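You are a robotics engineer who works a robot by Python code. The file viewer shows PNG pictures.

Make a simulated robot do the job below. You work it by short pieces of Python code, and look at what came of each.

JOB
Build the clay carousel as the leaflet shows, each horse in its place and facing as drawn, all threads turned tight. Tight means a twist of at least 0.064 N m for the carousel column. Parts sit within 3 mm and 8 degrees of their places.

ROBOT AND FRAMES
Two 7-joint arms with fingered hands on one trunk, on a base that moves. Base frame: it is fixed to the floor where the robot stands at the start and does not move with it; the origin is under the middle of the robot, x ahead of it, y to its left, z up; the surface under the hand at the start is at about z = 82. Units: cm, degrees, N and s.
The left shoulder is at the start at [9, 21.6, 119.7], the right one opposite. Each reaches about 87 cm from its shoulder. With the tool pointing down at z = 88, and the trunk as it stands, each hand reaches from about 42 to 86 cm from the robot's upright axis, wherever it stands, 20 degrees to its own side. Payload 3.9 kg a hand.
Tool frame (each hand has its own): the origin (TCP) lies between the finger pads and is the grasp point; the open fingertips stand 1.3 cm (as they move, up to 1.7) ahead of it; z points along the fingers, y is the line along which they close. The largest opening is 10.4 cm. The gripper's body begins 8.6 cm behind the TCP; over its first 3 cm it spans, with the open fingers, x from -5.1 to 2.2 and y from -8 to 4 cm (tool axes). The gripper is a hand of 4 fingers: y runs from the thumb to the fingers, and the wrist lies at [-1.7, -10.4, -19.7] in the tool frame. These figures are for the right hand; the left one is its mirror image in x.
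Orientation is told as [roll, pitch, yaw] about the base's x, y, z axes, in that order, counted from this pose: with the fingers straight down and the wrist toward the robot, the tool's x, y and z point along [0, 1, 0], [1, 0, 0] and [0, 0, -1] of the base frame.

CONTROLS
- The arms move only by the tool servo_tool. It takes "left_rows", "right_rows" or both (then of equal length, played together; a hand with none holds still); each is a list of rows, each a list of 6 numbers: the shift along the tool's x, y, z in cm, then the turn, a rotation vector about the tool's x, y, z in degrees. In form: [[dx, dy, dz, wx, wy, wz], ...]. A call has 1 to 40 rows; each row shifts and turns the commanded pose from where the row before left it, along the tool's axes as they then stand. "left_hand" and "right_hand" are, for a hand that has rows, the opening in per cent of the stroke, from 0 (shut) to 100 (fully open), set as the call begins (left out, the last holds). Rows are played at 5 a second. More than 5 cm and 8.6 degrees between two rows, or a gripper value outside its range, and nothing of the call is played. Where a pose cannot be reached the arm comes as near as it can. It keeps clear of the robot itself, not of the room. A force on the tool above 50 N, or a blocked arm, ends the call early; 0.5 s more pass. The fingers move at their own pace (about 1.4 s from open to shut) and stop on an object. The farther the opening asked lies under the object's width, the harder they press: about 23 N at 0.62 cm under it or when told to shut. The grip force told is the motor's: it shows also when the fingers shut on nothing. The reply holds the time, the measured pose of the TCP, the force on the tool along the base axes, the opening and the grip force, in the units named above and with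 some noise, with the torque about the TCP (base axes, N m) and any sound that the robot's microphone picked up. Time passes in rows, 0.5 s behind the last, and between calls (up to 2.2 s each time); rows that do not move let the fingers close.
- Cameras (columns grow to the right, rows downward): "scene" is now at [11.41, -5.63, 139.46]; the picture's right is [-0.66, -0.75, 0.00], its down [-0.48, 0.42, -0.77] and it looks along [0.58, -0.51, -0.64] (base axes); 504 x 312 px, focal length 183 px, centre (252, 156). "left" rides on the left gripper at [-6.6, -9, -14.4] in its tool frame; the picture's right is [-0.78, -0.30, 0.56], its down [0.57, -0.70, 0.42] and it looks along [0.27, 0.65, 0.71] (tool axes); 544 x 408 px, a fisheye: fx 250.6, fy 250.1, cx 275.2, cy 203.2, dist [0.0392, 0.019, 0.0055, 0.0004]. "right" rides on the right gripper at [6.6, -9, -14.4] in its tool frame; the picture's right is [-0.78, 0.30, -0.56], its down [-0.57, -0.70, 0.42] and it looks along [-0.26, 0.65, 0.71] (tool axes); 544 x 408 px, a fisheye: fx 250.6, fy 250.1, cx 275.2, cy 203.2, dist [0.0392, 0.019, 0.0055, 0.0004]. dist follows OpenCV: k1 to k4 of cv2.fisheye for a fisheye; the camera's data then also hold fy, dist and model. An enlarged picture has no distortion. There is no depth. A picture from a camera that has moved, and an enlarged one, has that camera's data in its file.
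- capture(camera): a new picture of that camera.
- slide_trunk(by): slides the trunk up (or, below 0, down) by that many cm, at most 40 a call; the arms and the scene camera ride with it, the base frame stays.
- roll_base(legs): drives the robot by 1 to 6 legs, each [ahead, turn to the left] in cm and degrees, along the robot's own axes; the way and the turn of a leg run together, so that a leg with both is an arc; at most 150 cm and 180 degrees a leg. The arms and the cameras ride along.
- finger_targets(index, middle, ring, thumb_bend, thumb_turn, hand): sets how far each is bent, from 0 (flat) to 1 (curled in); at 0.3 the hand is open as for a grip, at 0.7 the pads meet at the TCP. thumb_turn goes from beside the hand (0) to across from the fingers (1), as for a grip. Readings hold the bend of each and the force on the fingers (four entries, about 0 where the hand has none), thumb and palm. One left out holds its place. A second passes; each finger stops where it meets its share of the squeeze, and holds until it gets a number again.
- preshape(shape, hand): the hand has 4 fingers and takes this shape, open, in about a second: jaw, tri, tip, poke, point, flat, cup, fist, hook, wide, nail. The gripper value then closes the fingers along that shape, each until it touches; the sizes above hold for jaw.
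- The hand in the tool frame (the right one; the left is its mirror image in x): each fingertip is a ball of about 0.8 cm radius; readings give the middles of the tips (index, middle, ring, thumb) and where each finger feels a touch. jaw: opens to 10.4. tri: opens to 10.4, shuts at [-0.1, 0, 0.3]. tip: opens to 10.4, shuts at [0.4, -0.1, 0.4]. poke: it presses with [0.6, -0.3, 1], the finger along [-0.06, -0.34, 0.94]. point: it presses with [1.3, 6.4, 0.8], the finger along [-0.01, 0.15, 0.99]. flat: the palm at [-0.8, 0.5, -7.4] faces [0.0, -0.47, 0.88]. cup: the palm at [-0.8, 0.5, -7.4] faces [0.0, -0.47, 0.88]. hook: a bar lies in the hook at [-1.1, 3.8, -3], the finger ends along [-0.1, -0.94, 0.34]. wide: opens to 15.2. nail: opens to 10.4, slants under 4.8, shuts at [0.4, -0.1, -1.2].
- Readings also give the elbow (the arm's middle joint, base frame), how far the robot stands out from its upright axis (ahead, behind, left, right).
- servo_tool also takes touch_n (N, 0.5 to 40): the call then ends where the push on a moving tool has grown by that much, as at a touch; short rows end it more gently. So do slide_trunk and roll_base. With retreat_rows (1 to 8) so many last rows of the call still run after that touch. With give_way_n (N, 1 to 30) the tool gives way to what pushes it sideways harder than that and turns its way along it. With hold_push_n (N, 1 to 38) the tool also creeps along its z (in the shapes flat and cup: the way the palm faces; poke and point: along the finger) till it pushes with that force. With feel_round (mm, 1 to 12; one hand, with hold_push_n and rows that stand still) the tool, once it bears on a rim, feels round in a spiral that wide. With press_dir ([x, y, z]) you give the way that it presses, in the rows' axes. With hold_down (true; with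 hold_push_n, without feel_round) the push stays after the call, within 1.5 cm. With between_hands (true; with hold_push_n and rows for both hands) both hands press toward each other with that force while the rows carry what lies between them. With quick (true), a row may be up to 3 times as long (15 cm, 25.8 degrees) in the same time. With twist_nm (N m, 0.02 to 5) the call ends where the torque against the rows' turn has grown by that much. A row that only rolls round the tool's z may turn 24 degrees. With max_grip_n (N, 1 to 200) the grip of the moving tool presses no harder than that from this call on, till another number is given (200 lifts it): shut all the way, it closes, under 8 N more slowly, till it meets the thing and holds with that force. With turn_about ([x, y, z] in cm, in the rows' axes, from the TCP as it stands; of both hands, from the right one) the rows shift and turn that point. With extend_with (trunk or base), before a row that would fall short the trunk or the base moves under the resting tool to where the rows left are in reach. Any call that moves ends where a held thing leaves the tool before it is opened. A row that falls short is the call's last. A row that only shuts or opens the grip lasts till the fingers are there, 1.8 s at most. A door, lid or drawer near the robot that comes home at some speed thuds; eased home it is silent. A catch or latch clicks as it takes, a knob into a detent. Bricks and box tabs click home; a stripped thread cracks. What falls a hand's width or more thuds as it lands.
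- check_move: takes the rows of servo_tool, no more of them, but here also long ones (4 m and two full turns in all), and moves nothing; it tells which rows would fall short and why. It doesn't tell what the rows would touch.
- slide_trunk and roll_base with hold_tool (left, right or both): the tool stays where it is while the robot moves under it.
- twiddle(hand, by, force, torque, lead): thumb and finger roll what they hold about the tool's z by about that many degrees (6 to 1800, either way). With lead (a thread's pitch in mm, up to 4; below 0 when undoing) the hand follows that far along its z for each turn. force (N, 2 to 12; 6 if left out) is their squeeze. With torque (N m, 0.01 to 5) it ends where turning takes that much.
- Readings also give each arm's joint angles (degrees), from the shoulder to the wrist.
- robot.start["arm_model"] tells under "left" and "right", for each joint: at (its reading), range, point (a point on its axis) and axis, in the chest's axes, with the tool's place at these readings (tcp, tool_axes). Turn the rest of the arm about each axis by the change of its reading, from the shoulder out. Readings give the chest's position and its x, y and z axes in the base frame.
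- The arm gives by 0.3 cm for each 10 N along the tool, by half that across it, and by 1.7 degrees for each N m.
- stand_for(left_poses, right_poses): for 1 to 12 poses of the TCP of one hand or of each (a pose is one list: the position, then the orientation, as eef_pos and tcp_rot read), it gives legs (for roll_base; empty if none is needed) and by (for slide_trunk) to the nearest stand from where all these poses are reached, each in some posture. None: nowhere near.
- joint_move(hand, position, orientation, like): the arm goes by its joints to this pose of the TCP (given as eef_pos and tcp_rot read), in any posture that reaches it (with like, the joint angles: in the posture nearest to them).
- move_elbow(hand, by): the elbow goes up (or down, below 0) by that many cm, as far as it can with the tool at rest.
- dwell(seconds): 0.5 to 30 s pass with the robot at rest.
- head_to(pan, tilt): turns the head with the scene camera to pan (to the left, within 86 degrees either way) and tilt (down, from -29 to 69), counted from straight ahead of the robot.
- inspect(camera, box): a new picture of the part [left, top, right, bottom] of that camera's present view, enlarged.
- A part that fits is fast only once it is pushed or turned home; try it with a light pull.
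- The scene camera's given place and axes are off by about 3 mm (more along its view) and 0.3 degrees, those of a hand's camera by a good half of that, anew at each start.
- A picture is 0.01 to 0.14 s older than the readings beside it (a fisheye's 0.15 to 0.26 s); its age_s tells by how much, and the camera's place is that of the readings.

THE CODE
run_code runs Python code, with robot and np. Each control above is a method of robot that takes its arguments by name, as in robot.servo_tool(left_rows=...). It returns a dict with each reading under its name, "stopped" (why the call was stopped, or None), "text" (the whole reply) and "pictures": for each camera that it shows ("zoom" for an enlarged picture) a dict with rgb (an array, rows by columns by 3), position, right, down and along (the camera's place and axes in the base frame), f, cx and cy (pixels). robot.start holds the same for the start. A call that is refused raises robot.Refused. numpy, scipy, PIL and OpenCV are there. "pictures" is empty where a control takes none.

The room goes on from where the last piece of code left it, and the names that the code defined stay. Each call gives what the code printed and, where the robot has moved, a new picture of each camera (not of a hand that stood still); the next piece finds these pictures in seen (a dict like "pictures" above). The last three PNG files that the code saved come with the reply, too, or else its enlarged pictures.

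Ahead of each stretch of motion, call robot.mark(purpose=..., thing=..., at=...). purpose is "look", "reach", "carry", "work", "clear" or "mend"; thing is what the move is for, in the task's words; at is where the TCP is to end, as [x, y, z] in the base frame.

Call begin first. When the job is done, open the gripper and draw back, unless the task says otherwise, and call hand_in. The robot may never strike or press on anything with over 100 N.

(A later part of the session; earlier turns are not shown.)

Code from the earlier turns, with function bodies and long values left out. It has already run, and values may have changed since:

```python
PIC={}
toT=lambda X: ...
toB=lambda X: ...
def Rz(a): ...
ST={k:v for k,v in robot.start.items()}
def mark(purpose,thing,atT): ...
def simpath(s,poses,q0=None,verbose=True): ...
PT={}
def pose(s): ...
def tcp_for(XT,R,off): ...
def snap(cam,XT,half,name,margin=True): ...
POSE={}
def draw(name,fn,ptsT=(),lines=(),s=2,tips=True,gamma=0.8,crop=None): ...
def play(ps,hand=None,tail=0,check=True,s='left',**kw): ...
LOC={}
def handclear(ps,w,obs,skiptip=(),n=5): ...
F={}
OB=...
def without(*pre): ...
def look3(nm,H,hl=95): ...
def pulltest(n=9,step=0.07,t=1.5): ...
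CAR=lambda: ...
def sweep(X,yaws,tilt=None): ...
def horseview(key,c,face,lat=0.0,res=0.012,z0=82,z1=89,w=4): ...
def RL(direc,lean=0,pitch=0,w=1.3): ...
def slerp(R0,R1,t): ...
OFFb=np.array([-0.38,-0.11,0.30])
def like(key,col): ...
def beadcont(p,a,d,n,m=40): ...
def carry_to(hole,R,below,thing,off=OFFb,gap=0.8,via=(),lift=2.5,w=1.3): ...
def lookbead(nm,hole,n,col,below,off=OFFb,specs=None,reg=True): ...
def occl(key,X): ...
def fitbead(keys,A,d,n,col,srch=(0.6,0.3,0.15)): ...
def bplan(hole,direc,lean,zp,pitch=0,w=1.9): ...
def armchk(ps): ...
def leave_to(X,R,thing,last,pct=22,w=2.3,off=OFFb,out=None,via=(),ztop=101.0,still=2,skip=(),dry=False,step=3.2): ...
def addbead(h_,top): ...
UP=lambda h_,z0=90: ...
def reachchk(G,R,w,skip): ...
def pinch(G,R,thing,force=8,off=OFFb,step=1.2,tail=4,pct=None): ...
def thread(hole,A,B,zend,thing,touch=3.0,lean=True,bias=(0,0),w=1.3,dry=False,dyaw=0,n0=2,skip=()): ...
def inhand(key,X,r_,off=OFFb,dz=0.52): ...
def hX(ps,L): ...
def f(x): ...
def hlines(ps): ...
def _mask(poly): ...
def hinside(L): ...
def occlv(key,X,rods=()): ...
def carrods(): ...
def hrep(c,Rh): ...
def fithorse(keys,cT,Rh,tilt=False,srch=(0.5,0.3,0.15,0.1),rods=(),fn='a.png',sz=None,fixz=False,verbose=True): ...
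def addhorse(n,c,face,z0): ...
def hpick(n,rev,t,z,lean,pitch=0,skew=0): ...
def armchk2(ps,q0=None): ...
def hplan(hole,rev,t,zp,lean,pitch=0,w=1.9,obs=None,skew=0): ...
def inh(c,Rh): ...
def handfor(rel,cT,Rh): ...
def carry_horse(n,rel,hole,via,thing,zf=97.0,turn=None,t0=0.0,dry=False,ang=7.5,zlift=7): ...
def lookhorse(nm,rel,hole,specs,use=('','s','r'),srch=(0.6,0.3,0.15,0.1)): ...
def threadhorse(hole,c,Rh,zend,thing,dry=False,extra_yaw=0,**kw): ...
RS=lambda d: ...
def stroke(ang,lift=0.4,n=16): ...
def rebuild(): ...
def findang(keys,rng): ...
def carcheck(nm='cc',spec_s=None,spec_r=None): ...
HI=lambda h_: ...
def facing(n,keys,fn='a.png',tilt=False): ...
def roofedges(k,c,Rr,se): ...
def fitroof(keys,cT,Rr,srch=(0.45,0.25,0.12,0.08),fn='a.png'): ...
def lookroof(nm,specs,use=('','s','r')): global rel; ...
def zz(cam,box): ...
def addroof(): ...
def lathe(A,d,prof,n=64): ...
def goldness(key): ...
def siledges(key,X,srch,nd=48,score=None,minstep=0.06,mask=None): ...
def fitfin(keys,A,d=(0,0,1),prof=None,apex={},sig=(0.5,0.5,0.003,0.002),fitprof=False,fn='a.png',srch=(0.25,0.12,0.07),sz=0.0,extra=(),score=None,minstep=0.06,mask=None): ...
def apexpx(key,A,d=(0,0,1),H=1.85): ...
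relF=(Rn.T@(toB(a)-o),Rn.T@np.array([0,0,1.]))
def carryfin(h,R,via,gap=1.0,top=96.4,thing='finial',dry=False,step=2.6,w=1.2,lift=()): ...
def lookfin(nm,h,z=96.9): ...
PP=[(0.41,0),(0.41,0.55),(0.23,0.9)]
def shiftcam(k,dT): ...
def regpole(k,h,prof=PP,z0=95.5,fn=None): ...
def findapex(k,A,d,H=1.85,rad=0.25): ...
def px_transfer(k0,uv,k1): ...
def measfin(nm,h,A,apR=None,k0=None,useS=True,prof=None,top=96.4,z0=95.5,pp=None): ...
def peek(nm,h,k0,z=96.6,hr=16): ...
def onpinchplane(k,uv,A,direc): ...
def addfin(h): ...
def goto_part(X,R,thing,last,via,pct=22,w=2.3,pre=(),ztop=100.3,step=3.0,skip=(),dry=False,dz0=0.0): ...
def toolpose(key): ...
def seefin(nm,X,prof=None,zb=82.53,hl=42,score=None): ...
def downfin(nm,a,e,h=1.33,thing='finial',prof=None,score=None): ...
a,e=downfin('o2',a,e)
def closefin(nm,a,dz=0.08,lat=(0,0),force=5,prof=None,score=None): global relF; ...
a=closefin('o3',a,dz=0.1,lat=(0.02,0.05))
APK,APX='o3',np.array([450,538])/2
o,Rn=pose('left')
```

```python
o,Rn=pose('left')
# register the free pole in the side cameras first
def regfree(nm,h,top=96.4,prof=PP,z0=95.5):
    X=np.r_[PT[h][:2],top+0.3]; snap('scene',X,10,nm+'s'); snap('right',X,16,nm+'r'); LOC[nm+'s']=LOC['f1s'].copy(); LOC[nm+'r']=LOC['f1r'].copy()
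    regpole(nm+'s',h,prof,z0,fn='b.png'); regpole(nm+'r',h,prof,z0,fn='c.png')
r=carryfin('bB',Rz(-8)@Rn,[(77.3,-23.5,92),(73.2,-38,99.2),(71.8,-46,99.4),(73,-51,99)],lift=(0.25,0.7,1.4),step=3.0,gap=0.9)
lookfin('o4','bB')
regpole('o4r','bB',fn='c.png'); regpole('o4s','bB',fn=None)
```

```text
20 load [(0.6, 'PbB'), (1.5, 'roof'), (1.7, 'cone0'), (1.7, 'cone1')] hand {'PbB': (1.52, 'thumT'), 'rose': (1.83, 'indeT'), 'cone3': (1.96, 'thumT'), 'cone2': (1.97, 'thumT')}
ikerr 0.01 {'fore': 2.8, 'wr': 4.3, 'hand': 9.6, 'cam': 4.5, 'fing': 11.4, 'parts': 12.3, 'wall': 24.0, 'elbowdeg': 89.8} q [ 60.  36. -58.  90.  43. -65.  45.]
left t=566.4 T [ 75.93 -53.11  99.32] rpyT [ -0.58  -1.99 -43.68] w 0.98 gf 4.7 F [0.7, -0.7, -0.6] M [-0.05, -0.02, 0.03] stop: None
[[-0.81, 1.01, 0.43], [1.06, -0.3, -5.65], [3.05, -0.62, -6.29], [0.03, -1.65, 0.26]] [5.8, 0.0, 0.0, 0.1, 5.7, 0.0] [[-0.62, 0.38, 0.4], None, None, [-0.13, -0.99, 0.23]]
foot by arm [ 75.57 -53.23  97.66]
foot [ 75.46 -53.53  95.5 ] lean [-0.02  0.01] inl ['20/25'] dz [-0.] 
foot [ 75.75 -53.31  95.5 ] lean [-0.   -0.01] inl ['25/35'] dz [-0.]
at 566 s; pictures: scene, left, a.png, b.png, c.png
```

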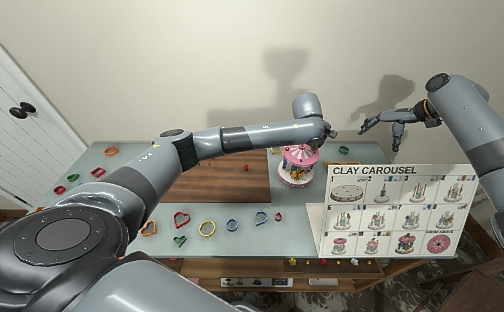

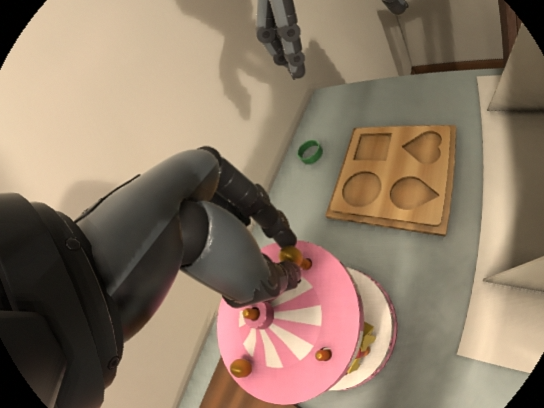

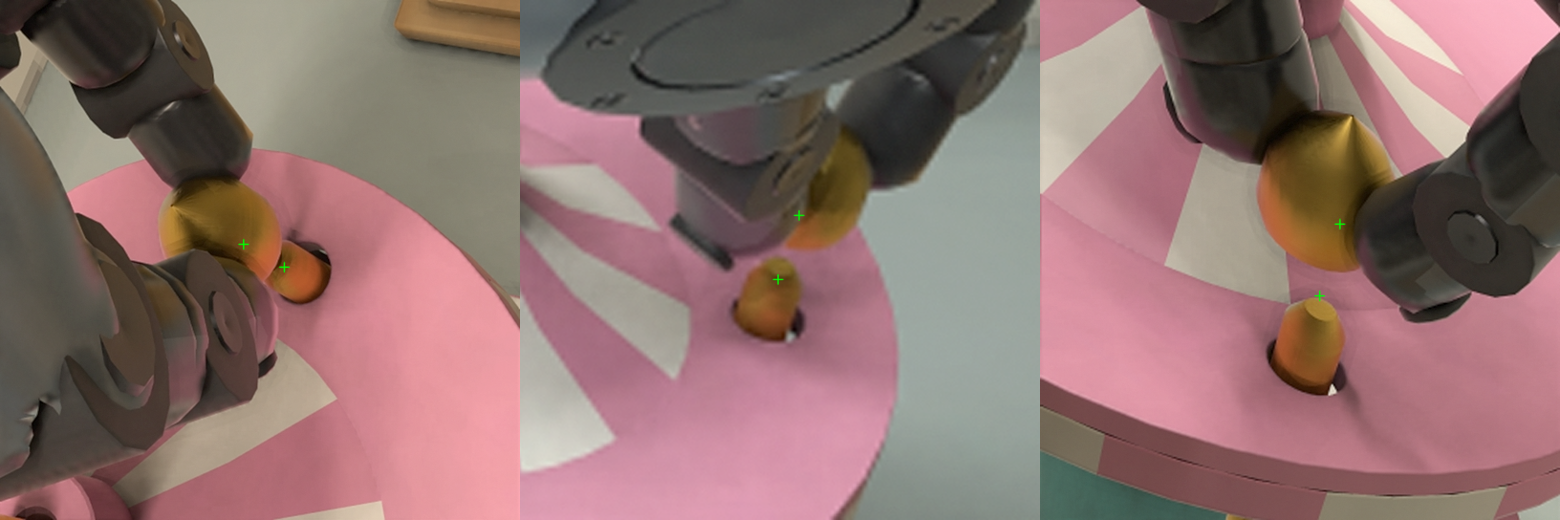

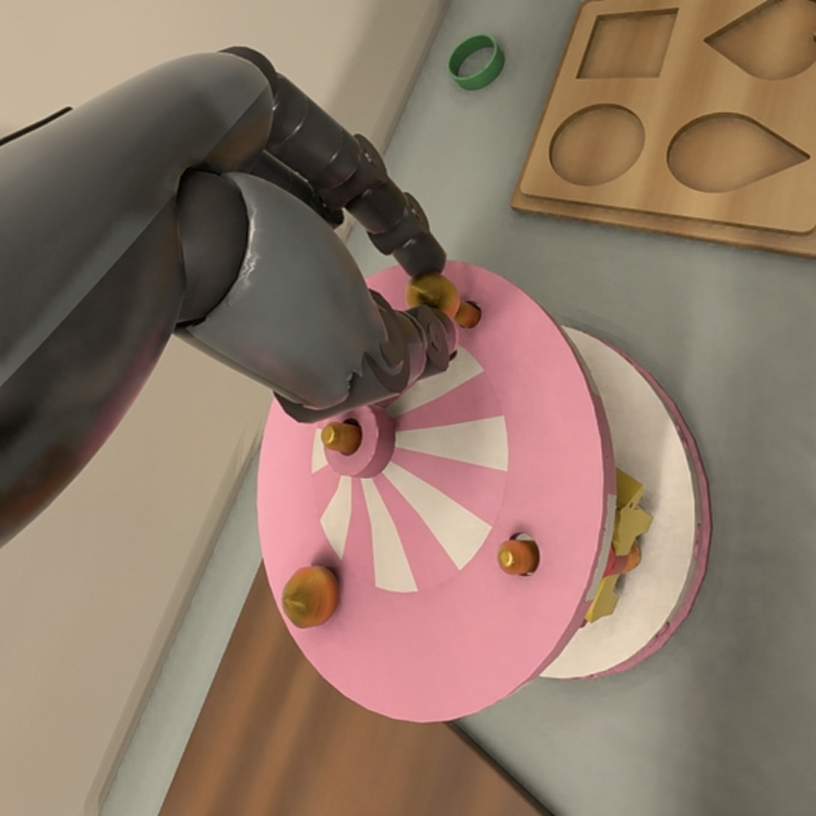

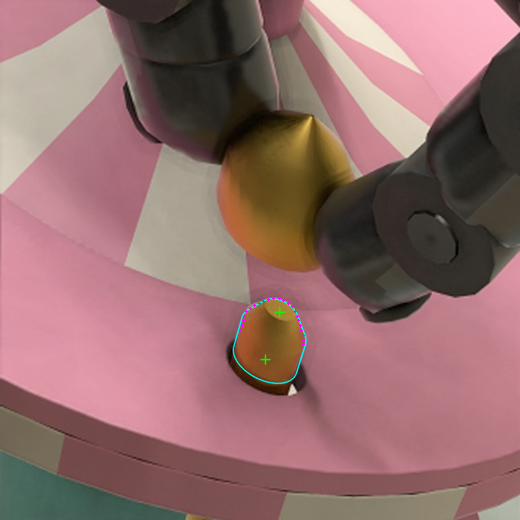

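```python
print(PIC['o4']['position'],PIC['o4w']['position'],PIC['n6']['position'],PIC['n6w']['position'])
def measure(nm,h,apR=None,useS=True,useR=True,prof=None,top=96.4,z0=95.5,score=None):
    LOC.pop(nm,None); LOC.pop(nm+'w',None)
    c,Rr=fitroof([nm+'w'],np.array([76.45,-48.12,95.5]),80.5,fn='b.png'); sh=np.r_[PT['bC'][:2],95.55]-c
    sh=sh+toT(np.array(PIC[nm+'w']['position'])-np.array(PIC[nm]['position'])); shiftcam(nm,sh); POSE[nm]=toolpose(nm); o,Rn=POSE[nm]; A=toT(o+Rn@relF[0])+sh
    print('by hand camera alone: to go',PT[h][:2]-A[:2],'gap %.2f'%(A[2]-top))
    ap={nm:px_transfer(APK,APX,nm)} if APK else {}
    if apR is not None: ap[nm+'r']=np.array(apR)*544/520
    a,d,_=fitfin([nm]+([nm+'r'] if useR else [])+([nm+'s'] if useS else []),A,apex=ap,prof=prof,score=score,sig=(0.5,0,0.3,0.03),sz=0.1,extra=[np.r_[PT[h][:2],top],np.r_[PT[h][:2],z0]],srch=(0.3,0.15,0.08,0.06))
    print('to go',PT[h][:2]-a[:2],'gap %.2f'%(a[2]-top)); return a,d
a,d=measure('o4','bB',apR=(311,115))
```

```text
[ 36.91 -73.72 113.46] [ 36.91 -73.72 113.46] [ 41.61 -67.05 113.  ] [ 41.61 -67.05 113.  ]
roof [ 76.61 -48.2   95.46] angle 80.98 lean [-0.32  0.51] inl ['98/116'] dz [-0.]
by hand camera alone: to go [ 0.17 -0.1 ] gap 1.36
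foot [ 75.34 -53.1   97.71] lean [-0.43  0.04] inl ['29/35', '28/37', '19/21'] dz [ 0.2  -0.07 -0.02] 
to go [ 0.23 -0.14] gap 1.31
at 566 s; pictures: b.png, a.png
```

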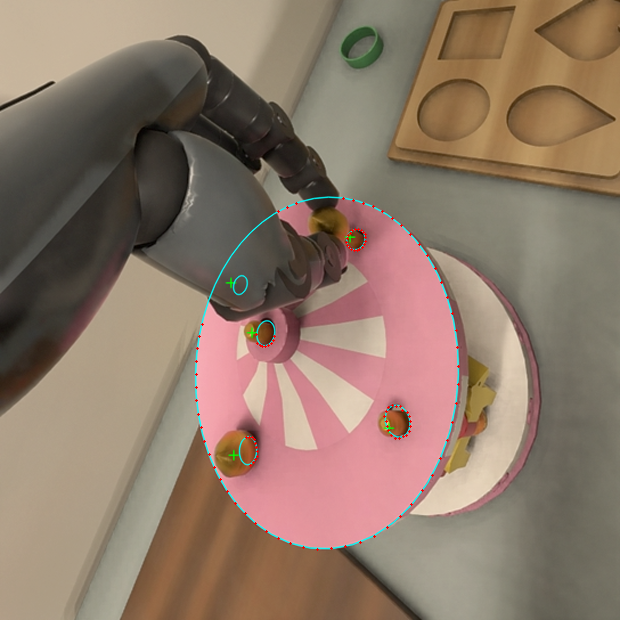

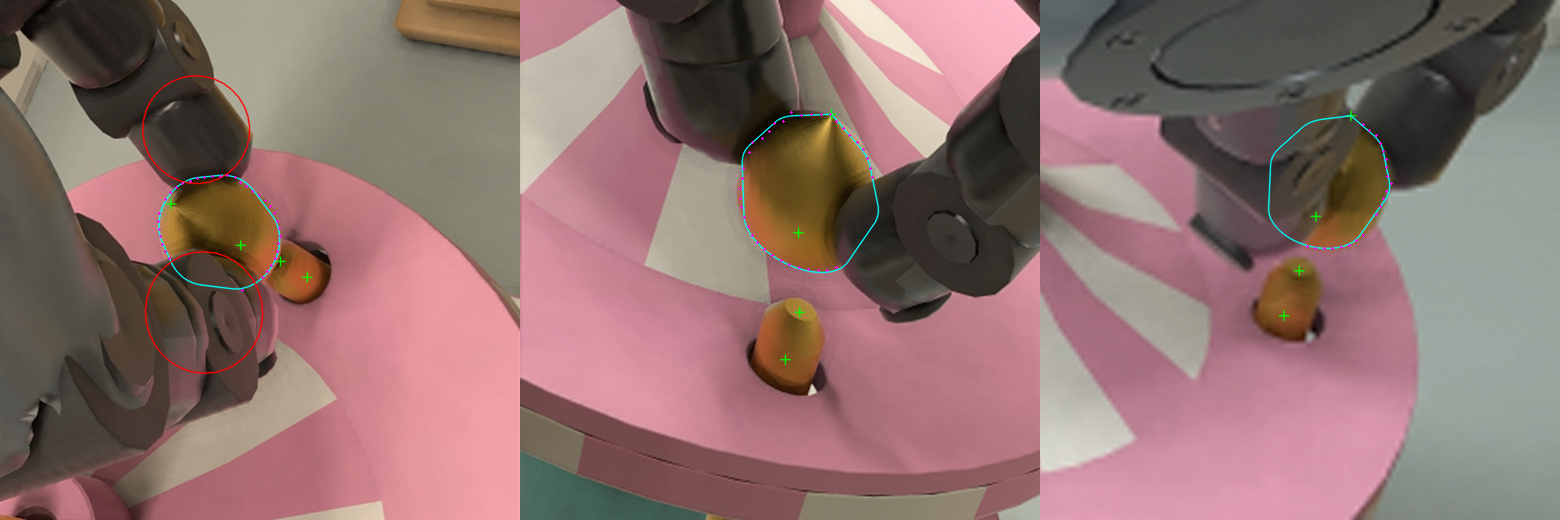

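```python
def lower(togo,gap,depth=0.85,thing='finial',touch=2.0):
    o,Rn=pose('left'); e=toB(np.r_[togo,0]); tot=gap+depth; g=max(gap-0.35,0.15)
    n=int(np.ceil((tot-g)/0.22)); ps=[(o+e*0.7-[0,0,g*0.35],Rn),(o+e-[0,0,g*0.75],Rn),(o+e-[0,0,g],Rn)]+[(o+e-[0,0,z],Rn) for z in np.linspace(g,tot,n+1)[1:]]
    mark('carry',thing,toT(ps[-1][0])); ST['left_touch']=None
    r=play(ps,touch_n=touch,check=False); print('sank %.2f of %.2f'%(o[2]-pose('left')[0][2],tot),ST['left_fingertips'],ST['left_finger forces'],ST['left_touch']); return r
r=lower([0.22,-0.13],1.3,0.8)
peek('o5','bB','o4')
```

```text
left t=568.7 T [ 76.2  -53.33  96.99] rpyT [ -0.53  -2.06 -43.66] w 0.99 gf 5.1 F [0.6, 0.6, 1.2] M [0.0, -0.02, 0.0] stop: None
sank 2.32 of 2.10 [[-0.81, 1.01, 0.43], [1.06, -0.3, -5.65], [3.05, -0.62, -6.29], [0.03, -1.65, 0.26]] [5.5, 0.0, 0.1, 0.0, 6.8, 0.0] [[-0.57, 0.3, 0.37], None, None, [-0.06, -1.08, 0.37]]
at 569 s; pictures: scene, left, b.png
```

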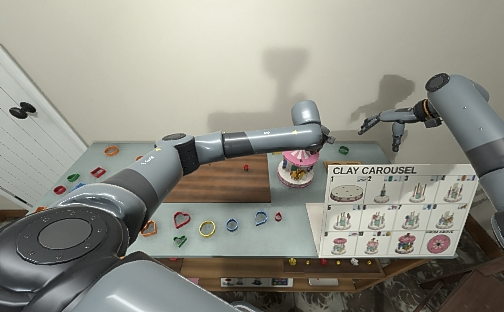

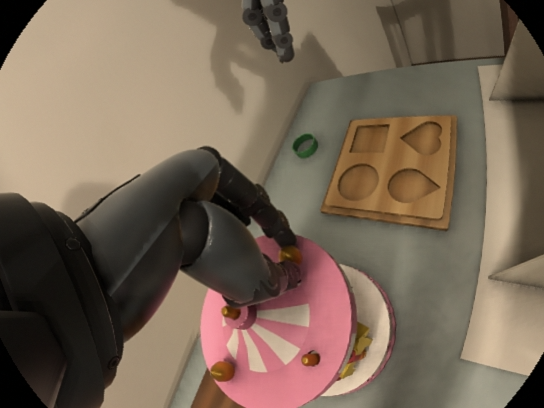

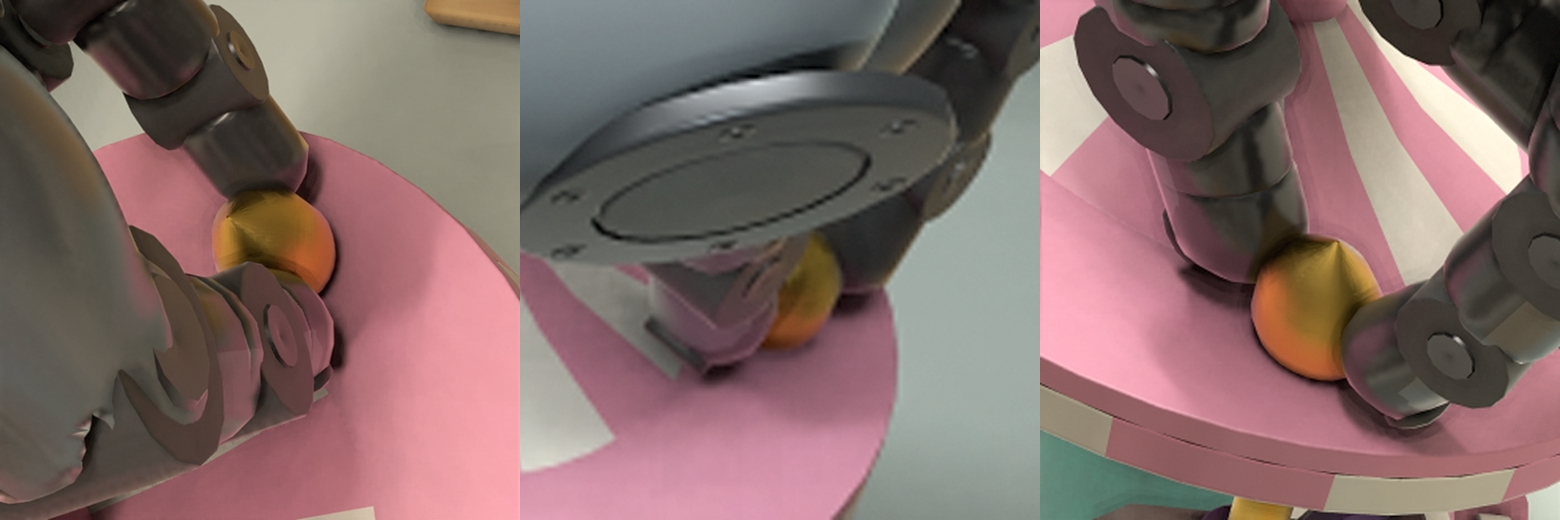

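```python
addfin('bB')
for d_ in (-70,-80,-90):
    R2=RL(d_,0,0,1.6); print(d_)
    reachchk(np.r_[F['f2'][:2],83.9],R2,2.3,['f2','board'])
    ps=goto_part(np.r_[F['f2'][:2],85.7],R2,'finial','finial',via=[(77.5,-47,102),(80.5,-33,98.5)],pre=(0.05,0.15,0.3),ztop=101.6,skip=('FbB',),dry=True)
for h in ('bL','bR'):
  for d_ in (-75,-90):
    R_=RL(d_,0,0,1.6); G_=np.r_[PT[h][:2],96.9]; p_=tcp_for(G_,R_,OFFb)
    print(h,d_,handclear([(p_,R_)],2.3,without('P'+h,'roof'),n=3)); simpath('left',[(p_,R_)]*3)
```

```text
-70
at grasp {'st4': (0.69, 'inde'), 'f1': (1.63, 'thum'), 'st3': (1.95, 'indeT'), 'peg3': (1.95, 'thumT')}
23 {'f2': (0.77, 'thumT'), 'PbB': (1.3, 'thumT'), 'cone2': (1.58, 'thumT'), 'cone3': (1.58, 'thumT'), 'FbB': (1.6, 'thum')}
ikerr 0.01 {'fore': 2.0, 'wr': 3.5, 'hand': 10.1, 'cam': 5.6, 'fing': 14.1, 'parts': 12.1, 'wall': 13.8, 'elbowdeg': 83.4} q [ 26.  74. -38.  83.  99. -41. -33.]
-80
at grasp {'st4': (0.95, 'inde'), 'f1': (1.3, 'thum'), 'st3': (1.74, 'thumT'), 'peg3': (2.35, 'thumT')}
23 {'f2': (0.77, 'thumT'), 'PbB': (1.3, 'thumT'), 'cone2': (1.58, 'thumT'), 'cone3': (1.58, 'thumT'), 'FbB': (1.6, 'thum')}
ikerr 0.01 {'fore': 2.0, 'wr': 3.5, 'hand': 10.1, 'cam': 5.6, 'fing': 14.1, 'parts': 12.1, 'wall': 11.9, 'elbowdeg': 76.6} q [ 28.  70. -35.  77. 105. -50. -49.]
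-90
at grasp {'f1': (1.11, 'thum'), 'st4': (1.31, 'inde'), 'st3': (1.42, 'thumT'), 'peg3': (2.72, 'thumT')}
23 {'f2': (0.77, 'thumT'), 'PbB': (1.3, 'thumT'), 'cone2': (1.57, 'thumT'), 'cone3': (1.57, 'thumT'), 'FbB': (1.6, 'thum')}
ikerr 0.01 {'fore': 2.0, 'wr': 3.5, 'hand': 10.1, 'cam': 5.6, 'fing': 14.1, 'parts': 12.1, 'wall': 10.0, 'elbowdeg': 69.0} q [ 32.  66. -34.  69. 108. -60. -62.]
bL -75 {'cone0': (0.6, 'thumT'), 'cone1': (0.68, 'thumT'), 'cone2': (0.86, 'thumT')}
ikerr 0.00 {'fore': 11.8, 'wr': 13.3, 'hand': 19.5, 'cam': 13.2, 'fing': 22.1, 'parts': 11.9, 'wall': 16.2, 'elbowdeg': 79.0} q [ 62.  41. -57.  79.  66. -53.  11.]
bL -90 {'cone0': (0.95, 'thumT'), 'cone1': (1.11, 'thumT'), 'cone2': (1.34, 'thumT')}
ikerr 0.01 {'fore': 14.9, 'wr': 16.5, 'hand': 21.3, 'cam': 15.7, 'fing': 23.2, 'parts': 13.1, 'wall': 13.3, 'elbowdeg': 71.4} q [ 65.  39. -55.  71.  82. -55. -14.]
bR -75 {'pin': (0.47, 'ring'), 'cone0': (0.71, 'indeT'), 'cone1': (0.79, 'indeT')}
ikerr 0.00 {'fore': 6.7, 'wr': 8.2, 'hand': 10.8, 'cam': 5.8, 'fing': 12.9, 'parts': 15.3, 'wall': 26.4, 'elbowdeg': 99.0} q [ 52.  49. -56. 106.  53. -58.  29.]
bR -90 {'pin': (0.63, 'ring'), 'cone0': (1.04, 'indeT'), 'cone1': (1.21, 'indeT')}
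ikerr 0.00 {'fore': 8.6, 'wr': 10.1, 'hand': 12.0, 'cam': 8.7, 'fing': 13.8, 'parts': 14.4, 'wall': 23.5, 'elbowdeg': 99.0} q [ 55.  50. -56. 102.  69. -54.   7.]
at 569 s; pictures: none, as the robot has not moved
```

```python
R2=RL(-77,0,0,1.6)
r=goto_part(np.r_[F['f2'][:2],85.8],R2,'finial','finial',via=[(77.5,-47,102),(80.5,-33,98.5)],pre=(0.05,0.15,0.3),ztop=101.6,skip=('FbB',))
a,e=seefin('o6',F['f2'])
def roofpic(nm,fn='b.png'):
    snap('scene',PT['bC']+[0,0,10],46,nm+'c'); snap('right',PT['bC']+[0,0,10],70,nm+'r'); LOC[nm+'c']=LOC['f1s']; LOC[nm+'r']=LOC['f1r']
    return fitroof([nm+'c',nm+'r'],np.array([76.45,-48.12,95.5]),80.5,fn=fn)
c,Rr=roofpic('o6')
```

```text
23 {'f2': (0.83, 'thumT'), 'PbB': (1.3, 'thumT'), 'cone2': (1.57, 'thumT'), 'cone3': (1.57, 'thumT'), 'FbB': (1.6, 'thum')}
ikerr 0.01 {'fore': 2.0, 'wr': 3.5, 'hand': 10.1, 'cam': 5.6, 'fing': 14.1, 'parts': 12.1, 'wall': 12.5, 'elbowdeg': 78.8} q [ 27.  71. -36.  79. 104. -48. -44.]
left t=574.5 T [ 85.21 -10.77  86.22] rpyT [ -0.68  -2.03 -63.23] w 2.18 gf 0.1 F [-0.5, 1.0, -0.3] M [-0.02, 0.0, 0.0] stop: None
foot [ 84.99 -11.63  82.53] lean [-0.   -0.01] inl ['7/7'] dz [0.] 
pinch [ 84.82 -10.86  85.92] foot - pinch [ 0.17 -0.77 -3.39]
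roof [ 76.5  -48.13  95.51] angle 79.17 lean [-0.07 -0.24] inl ['126/149', '121/143'] dz [ 0.04 -0.35]
at 575 s; pictures: scene, left, a.png, b.png
```

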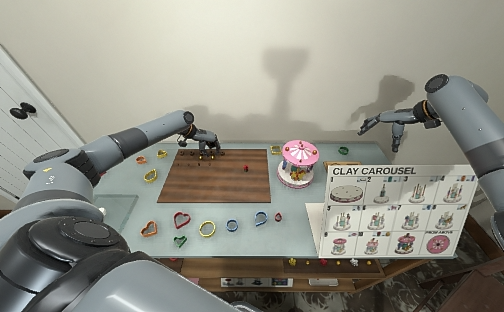

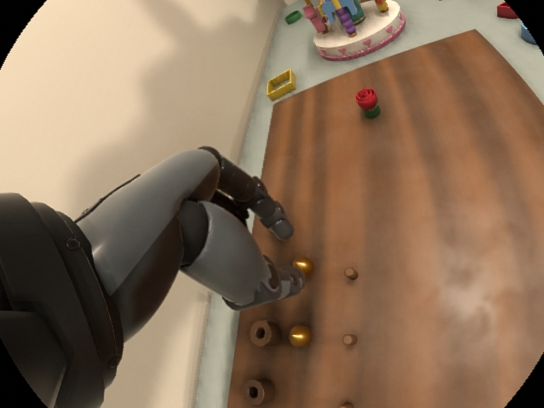

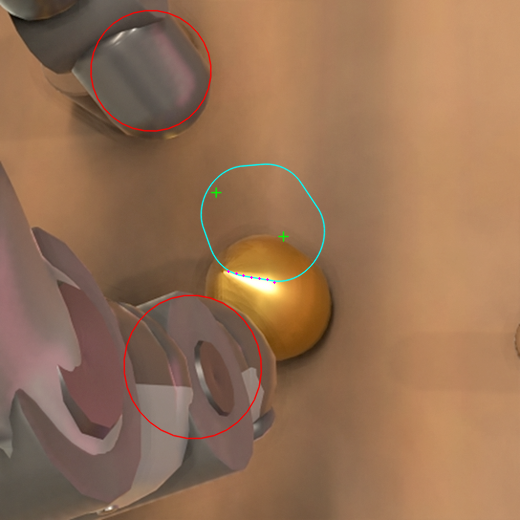

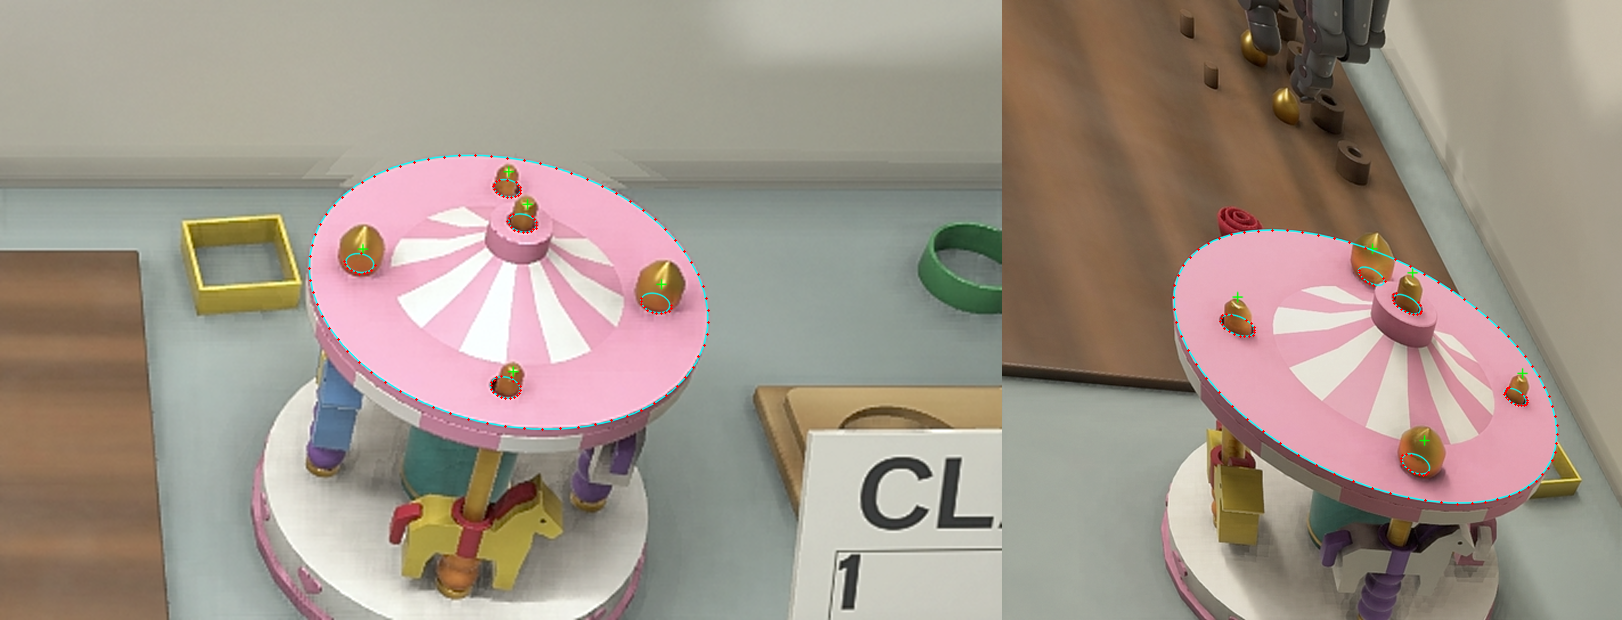

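```python
a,d,_=fitfin(['o6'],[84.95,-10.5,82.53],srch=(0.25,0.15,0.1,0.06)); o,Rn=POSE['o6']; G=toT(o+Rn@OFFb); e=a-G; print(G,e)
snap('scene',F['f2']-[0,0,1],16,'o6s'); fitfin(['o6s'],[84.95,-10.9,82.53],fn='b.png');
```

```text
foot [ 84.82 -10.54  82.53] lean [0.01 0.02] inl ['28/34'] dz [-0.] 
[ 84.82 -10.86  85.92] [ 0.    0.31 -3.39]
foot [ 85.09 -10.95  82.53] lean [-0.01 -0.02] inl ['30/47'] dz [-0.]
at 575 s; pictures: a.png, b.png
```

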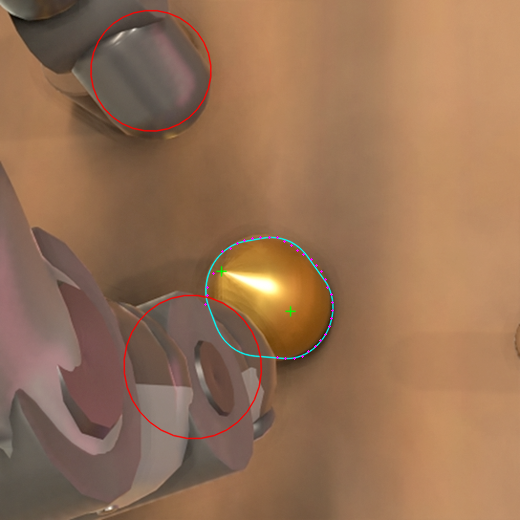

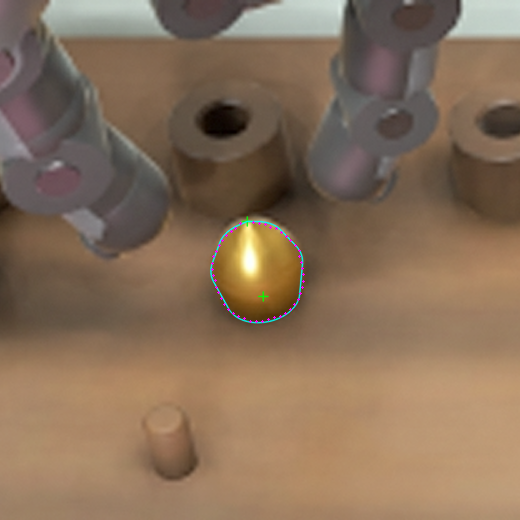

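```python
e2=e.copy(); e2[2]=-3.3
a,e=downfin('o7',a,e2)
print(px_transfer('n3',np.array([219,221])*544/520,'o7')*520/544)
```

```text
left t=576.3 T [ 85.41 -10.79  84.33] rpyT [ -0.66  -1.96 -63.2 ] w 2.18 gf 0.0 F [-0.6, 0.0, -0.1] M [0.01, 0.0, -0.01] stop: None
[[-0.87, 1.91, 0.47], [1.11, -0.42, -4.52], [2.97, -0.6, -5.38], [0.02, -2.0, 0.37]]
foot [ 85.2  -10.92  82.53] lean [0.03 0.01] inl ['28/44'] dz [0.] 
pinch [ 85.02 -10.87  84.03] foot - pinch [ 0.18 -0.05 -1.5 ]
in tool [-0.24  0.    0.61]
[208.28 197.2 ]
at 576 s; pictures: scene, left, a.png
```

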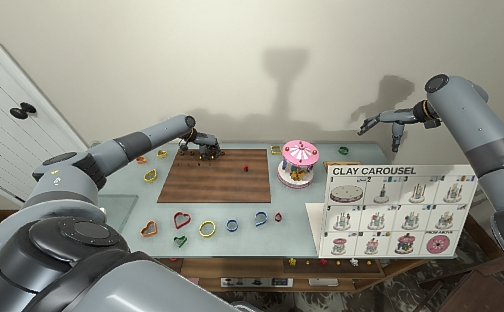

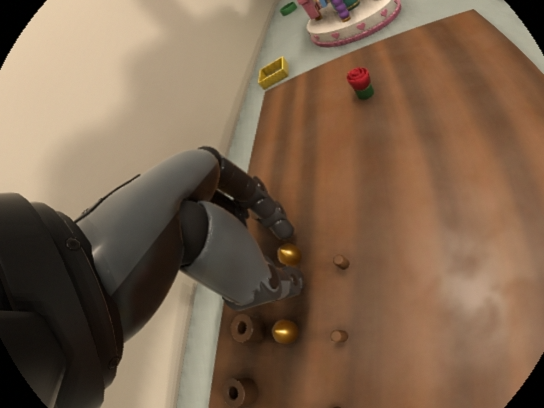

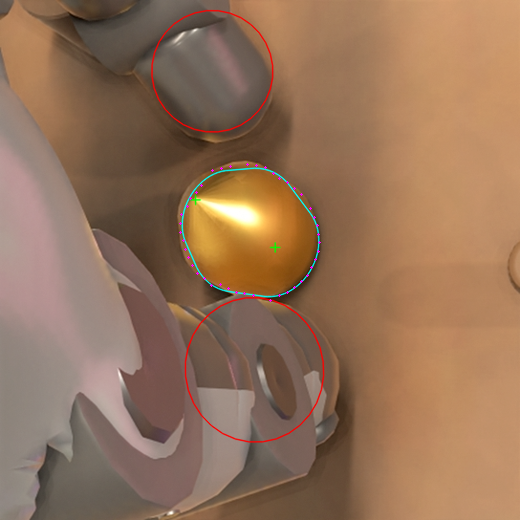

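```python
o,Rn=pose('left'); ex=toB(np.array([0.18,-0.04,0]))
r=play([(o+ex-[0,0,0.03],Rn),(o+ex-[0,0,0.1],Rn),(o+ex-[0,0,0.17],Rn)],touch_n=1.6,check=False); print(ST['left_fingertips'])
a,e=seefin('o8',a); o,Rn=POSE['o8']; print('in tool',Rn.T@(toB(a+[0,0,1.2])-o)); print(px_transfer('n3',np.array([219,221])*544/520,'o8')*520/544)
```

```text
left t=577.7 T [ 85.4  -10.78  84.22] rpyT [ -0.69  -1.91 -63.07] w 2.17 gf 0.0 F [-0.6, 0.5, 0.7] M [0.01, 0.01, 0.03] stop: stopped in row 3 (left hand): the force on the tool changed by as much as was asked; the commanded pose now lies on the row's line, as far along as the tool got
["stopped in row 3 (left hand): the force on the tool changed by as much as was asked; the commanded pose now lies on the row's line, as far along as the tool got"]
[[-0.87, 1.91, 0.47], [1.11, -0.42, -4.52], [2.97, -0.6, -5.38], [0.02, -2.0, 0.37]]
foot [ 85.09 -10.93  82.53] lean [ 0.01 -0.02] inl ['30/45'] dz [0.] 
pinch [ 85.01 -10.87  83.92] foot - pinch [ 0.08 -0.06 -1.39]
in tool [-0.34 -0.02  0.49]
[239.38 228.57]
at 578 s; pictures: scene, a.png
```

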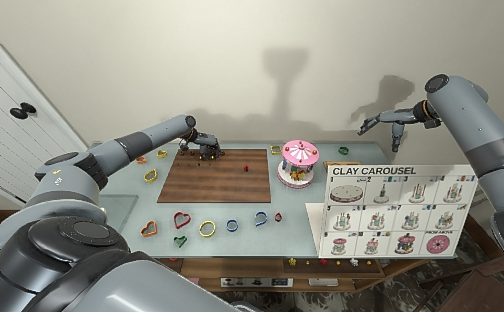

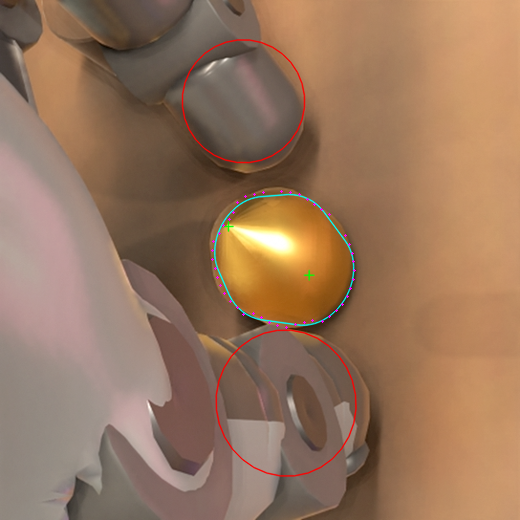

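```python
a=closefin('o9',a,dz=0.02,lat=(0.09,-0.02))
```

```text
left t=579.2 T [ 85.62 -10.86  84.21] rpyT [ -0.61  -1.94 -63.12] w 0.9 gf 5.1 F [-1.3, 0.8, 1.6] M [0.01, 0.03, 0.0] stop: None
[[-0.76, 1.1, 0.43], [1.18, -0.35, -5.27], [3.03, -0.54, -6.05], [0.03, -1.53, 0.29]] [4.7, 0.0, 0.0, 0.0, 6.4, 0.1] [[-0.68, 0.57, 0.35], None, None, [-0.1, -1.01, 0.65]]
foot [ 85.32 -10.93  82.53] lean [-0.01 -0.  ] inl ['19/28'] dz [0.] 
pinch [ 85.23 -10.95  83.91] foot - pinch [ 0.09  0.01 -1.38]
in tool [-0.29 -0.09  0.48]
at 579 s; pictures: scene, left, a.png, b.png
```

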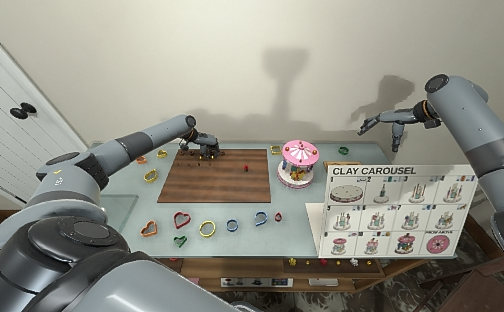

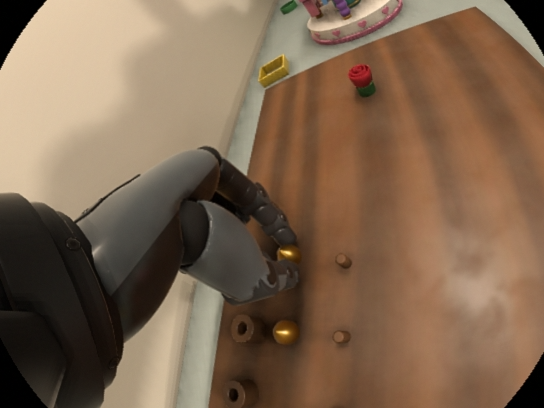

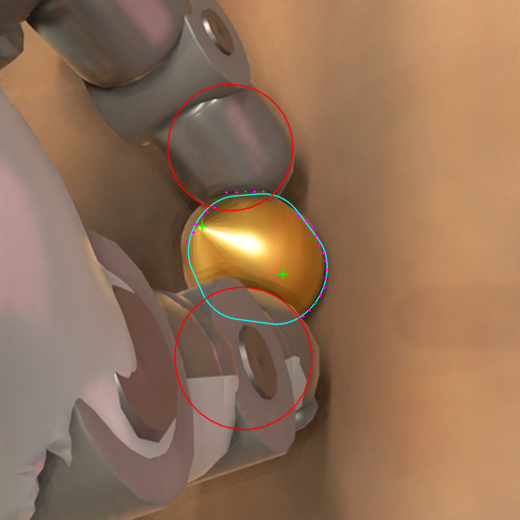

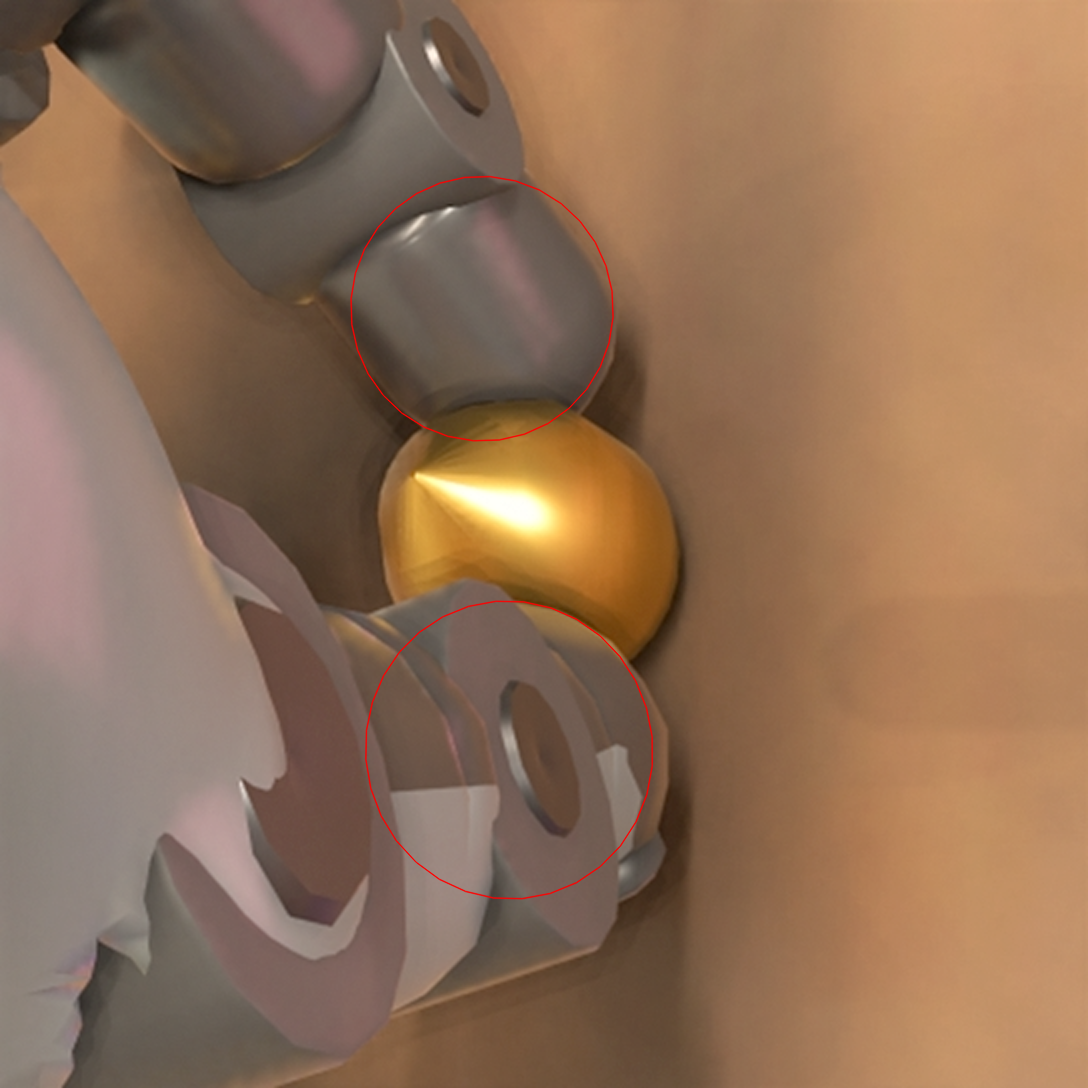

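```python
APK,APX='o9',np.array([416,474])/2; OB.pop('f2',None)
o,Rn=pose('left')
r=carryfin('bL',Rz(-2)@Rn,[(84.9,-12.5,90.5),(82.8,-37,98.6),(82.2,-44,98.9)],lift=(0.25,0.7,1.4),step=3.0,gap=0.9)
lookfin('p10','bL')
regpole('p10r','bL',fn='c.png'); regpole('p10s','bL',fn=None)
```

```text
21 load [(0.6, 'PbL'), (1.5, 'roof'), (1.6, 'st3'), (1.7, 'cone0')] hand {'PbL': (1.58, 'thumT'), 'roof': (2.25, 'thumT'), 'cone2': (2.26, 'thumT'), 'cone1': (2.27, 'thumT')}
ikerr 0.01 {'fore': 13.3, 'wr': 14.8, 'hand': 20.2, 'cam': 14.1, 'fing': 21.7, 'parts': 13.3, 'wall': 12.0, 'elbowdeg': 74.7} q [ 62.  40. -54.  78.  70. -56.   4.]
left t=584.0 T [ 81.97 -49.    98.86] rpyT [ -0.32  -1.94 -64.92] w 0.93 gf 4.8 F [-0.4, -0.5, 0.0] M [0.03, 0.01, 0.03] stop: None
[[-0.76, 1.1, 0.43], [1.08, -0.32, -5.68], [3.04, -0.47, -6.16], [-0.1, -1.47, 0.24]] [5.2, 0.0, 0.1, 0.1, 5.2, 0.0] [[-0.72, 0.68, 0.39], None, None, [-0.08, -0.78, 0.29]]
foot by arm [ 81.68 -49.06  97.17]
foot [ 81.42 -49.33  95.5 ] lean [-0.02  0.02] inl ['24/26'] dz [-0.] 
foot [ 81.73 -49.07  95.5 ] lean [0.   0.01] inl ['30/36'] dz [-0.]
at 584 s; pictures: scene, left, a.png, b.png, c.png
```

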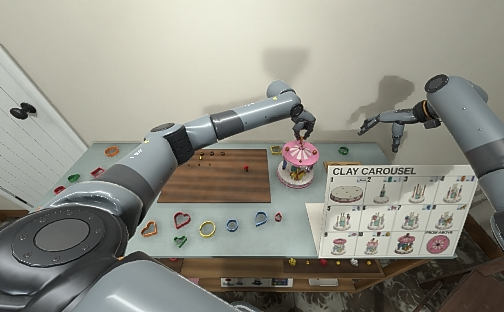

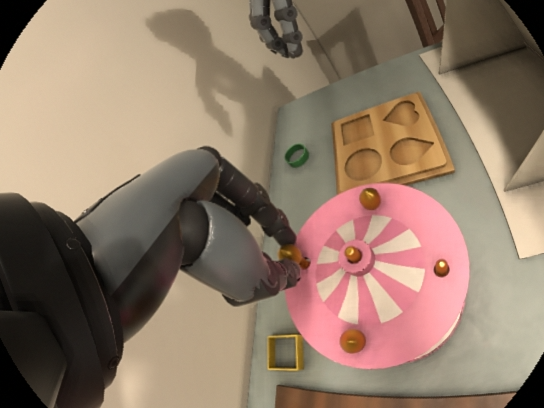

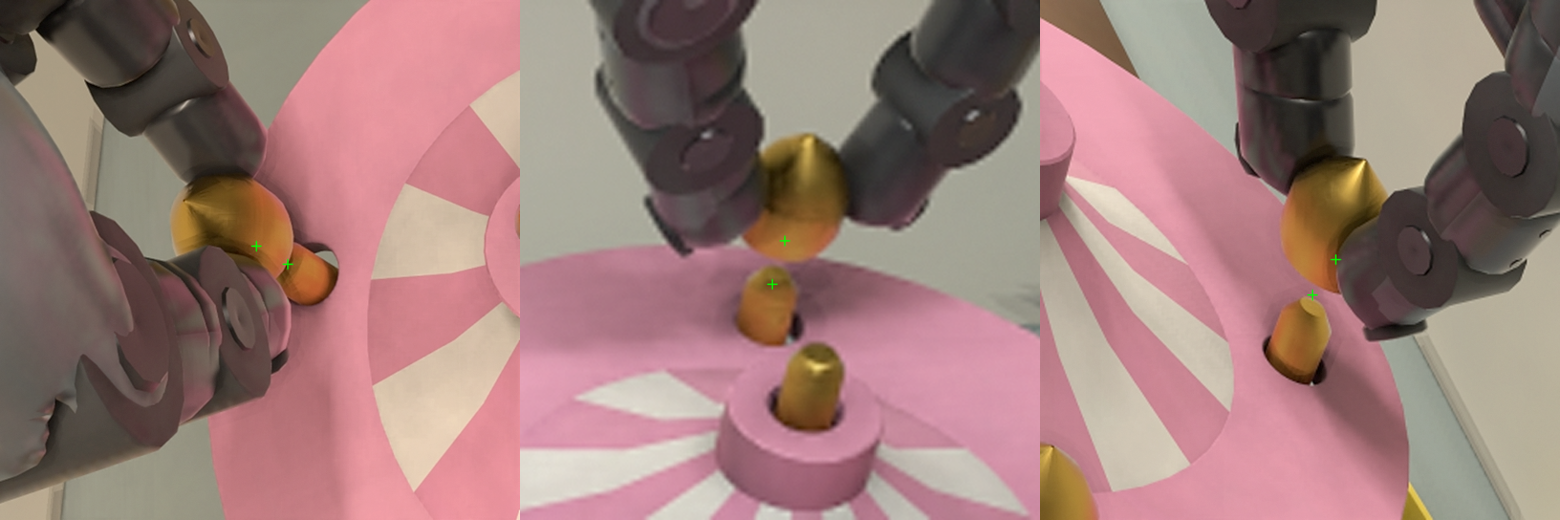

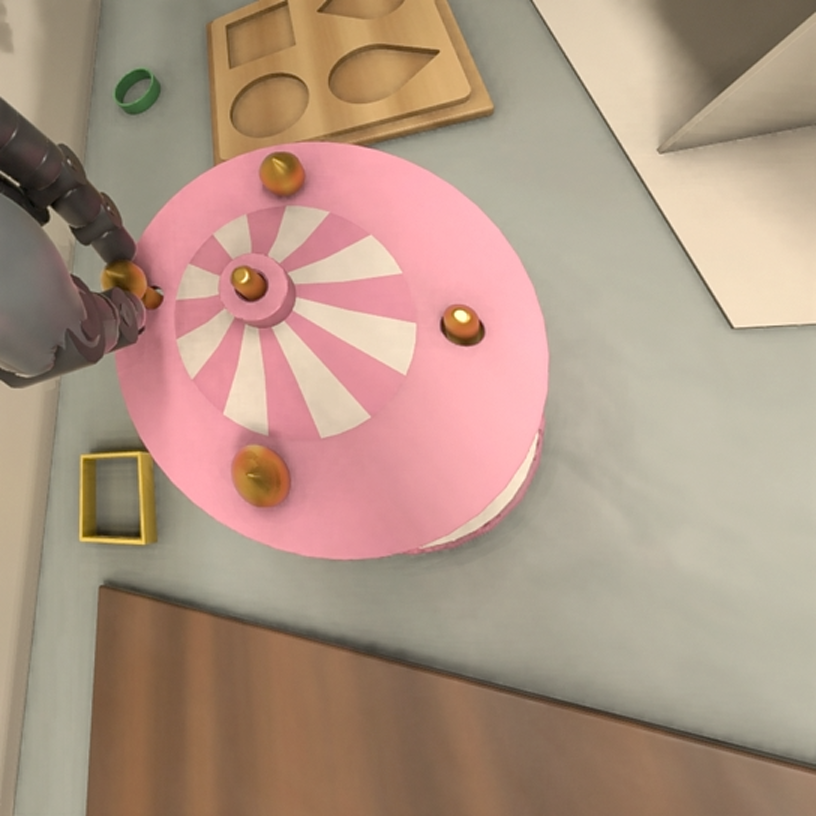

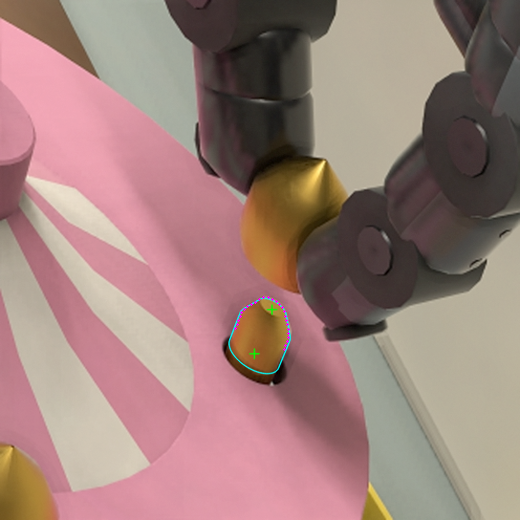

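```python
a,d=measure('p10','bL',apR=(325,159))
```

```text
roof [ 76.59 -48.17  95.39] angle 79.39 lean [-0.25  0.06] inl ['117/150'] dz [0.]
by hand camera alone: to go [0.03 0.01] gap 0.93
foot [ 81.51 -48.95  97.36] lean [-0.93 -0.24] inl ['16/32', '25/32', '32/36'] dz [ 0.11 -0.09 -0.  ] 
to go [ 0.06 -0.05] gap 0.96
at 584 s; pictures: b.png, a.png
```

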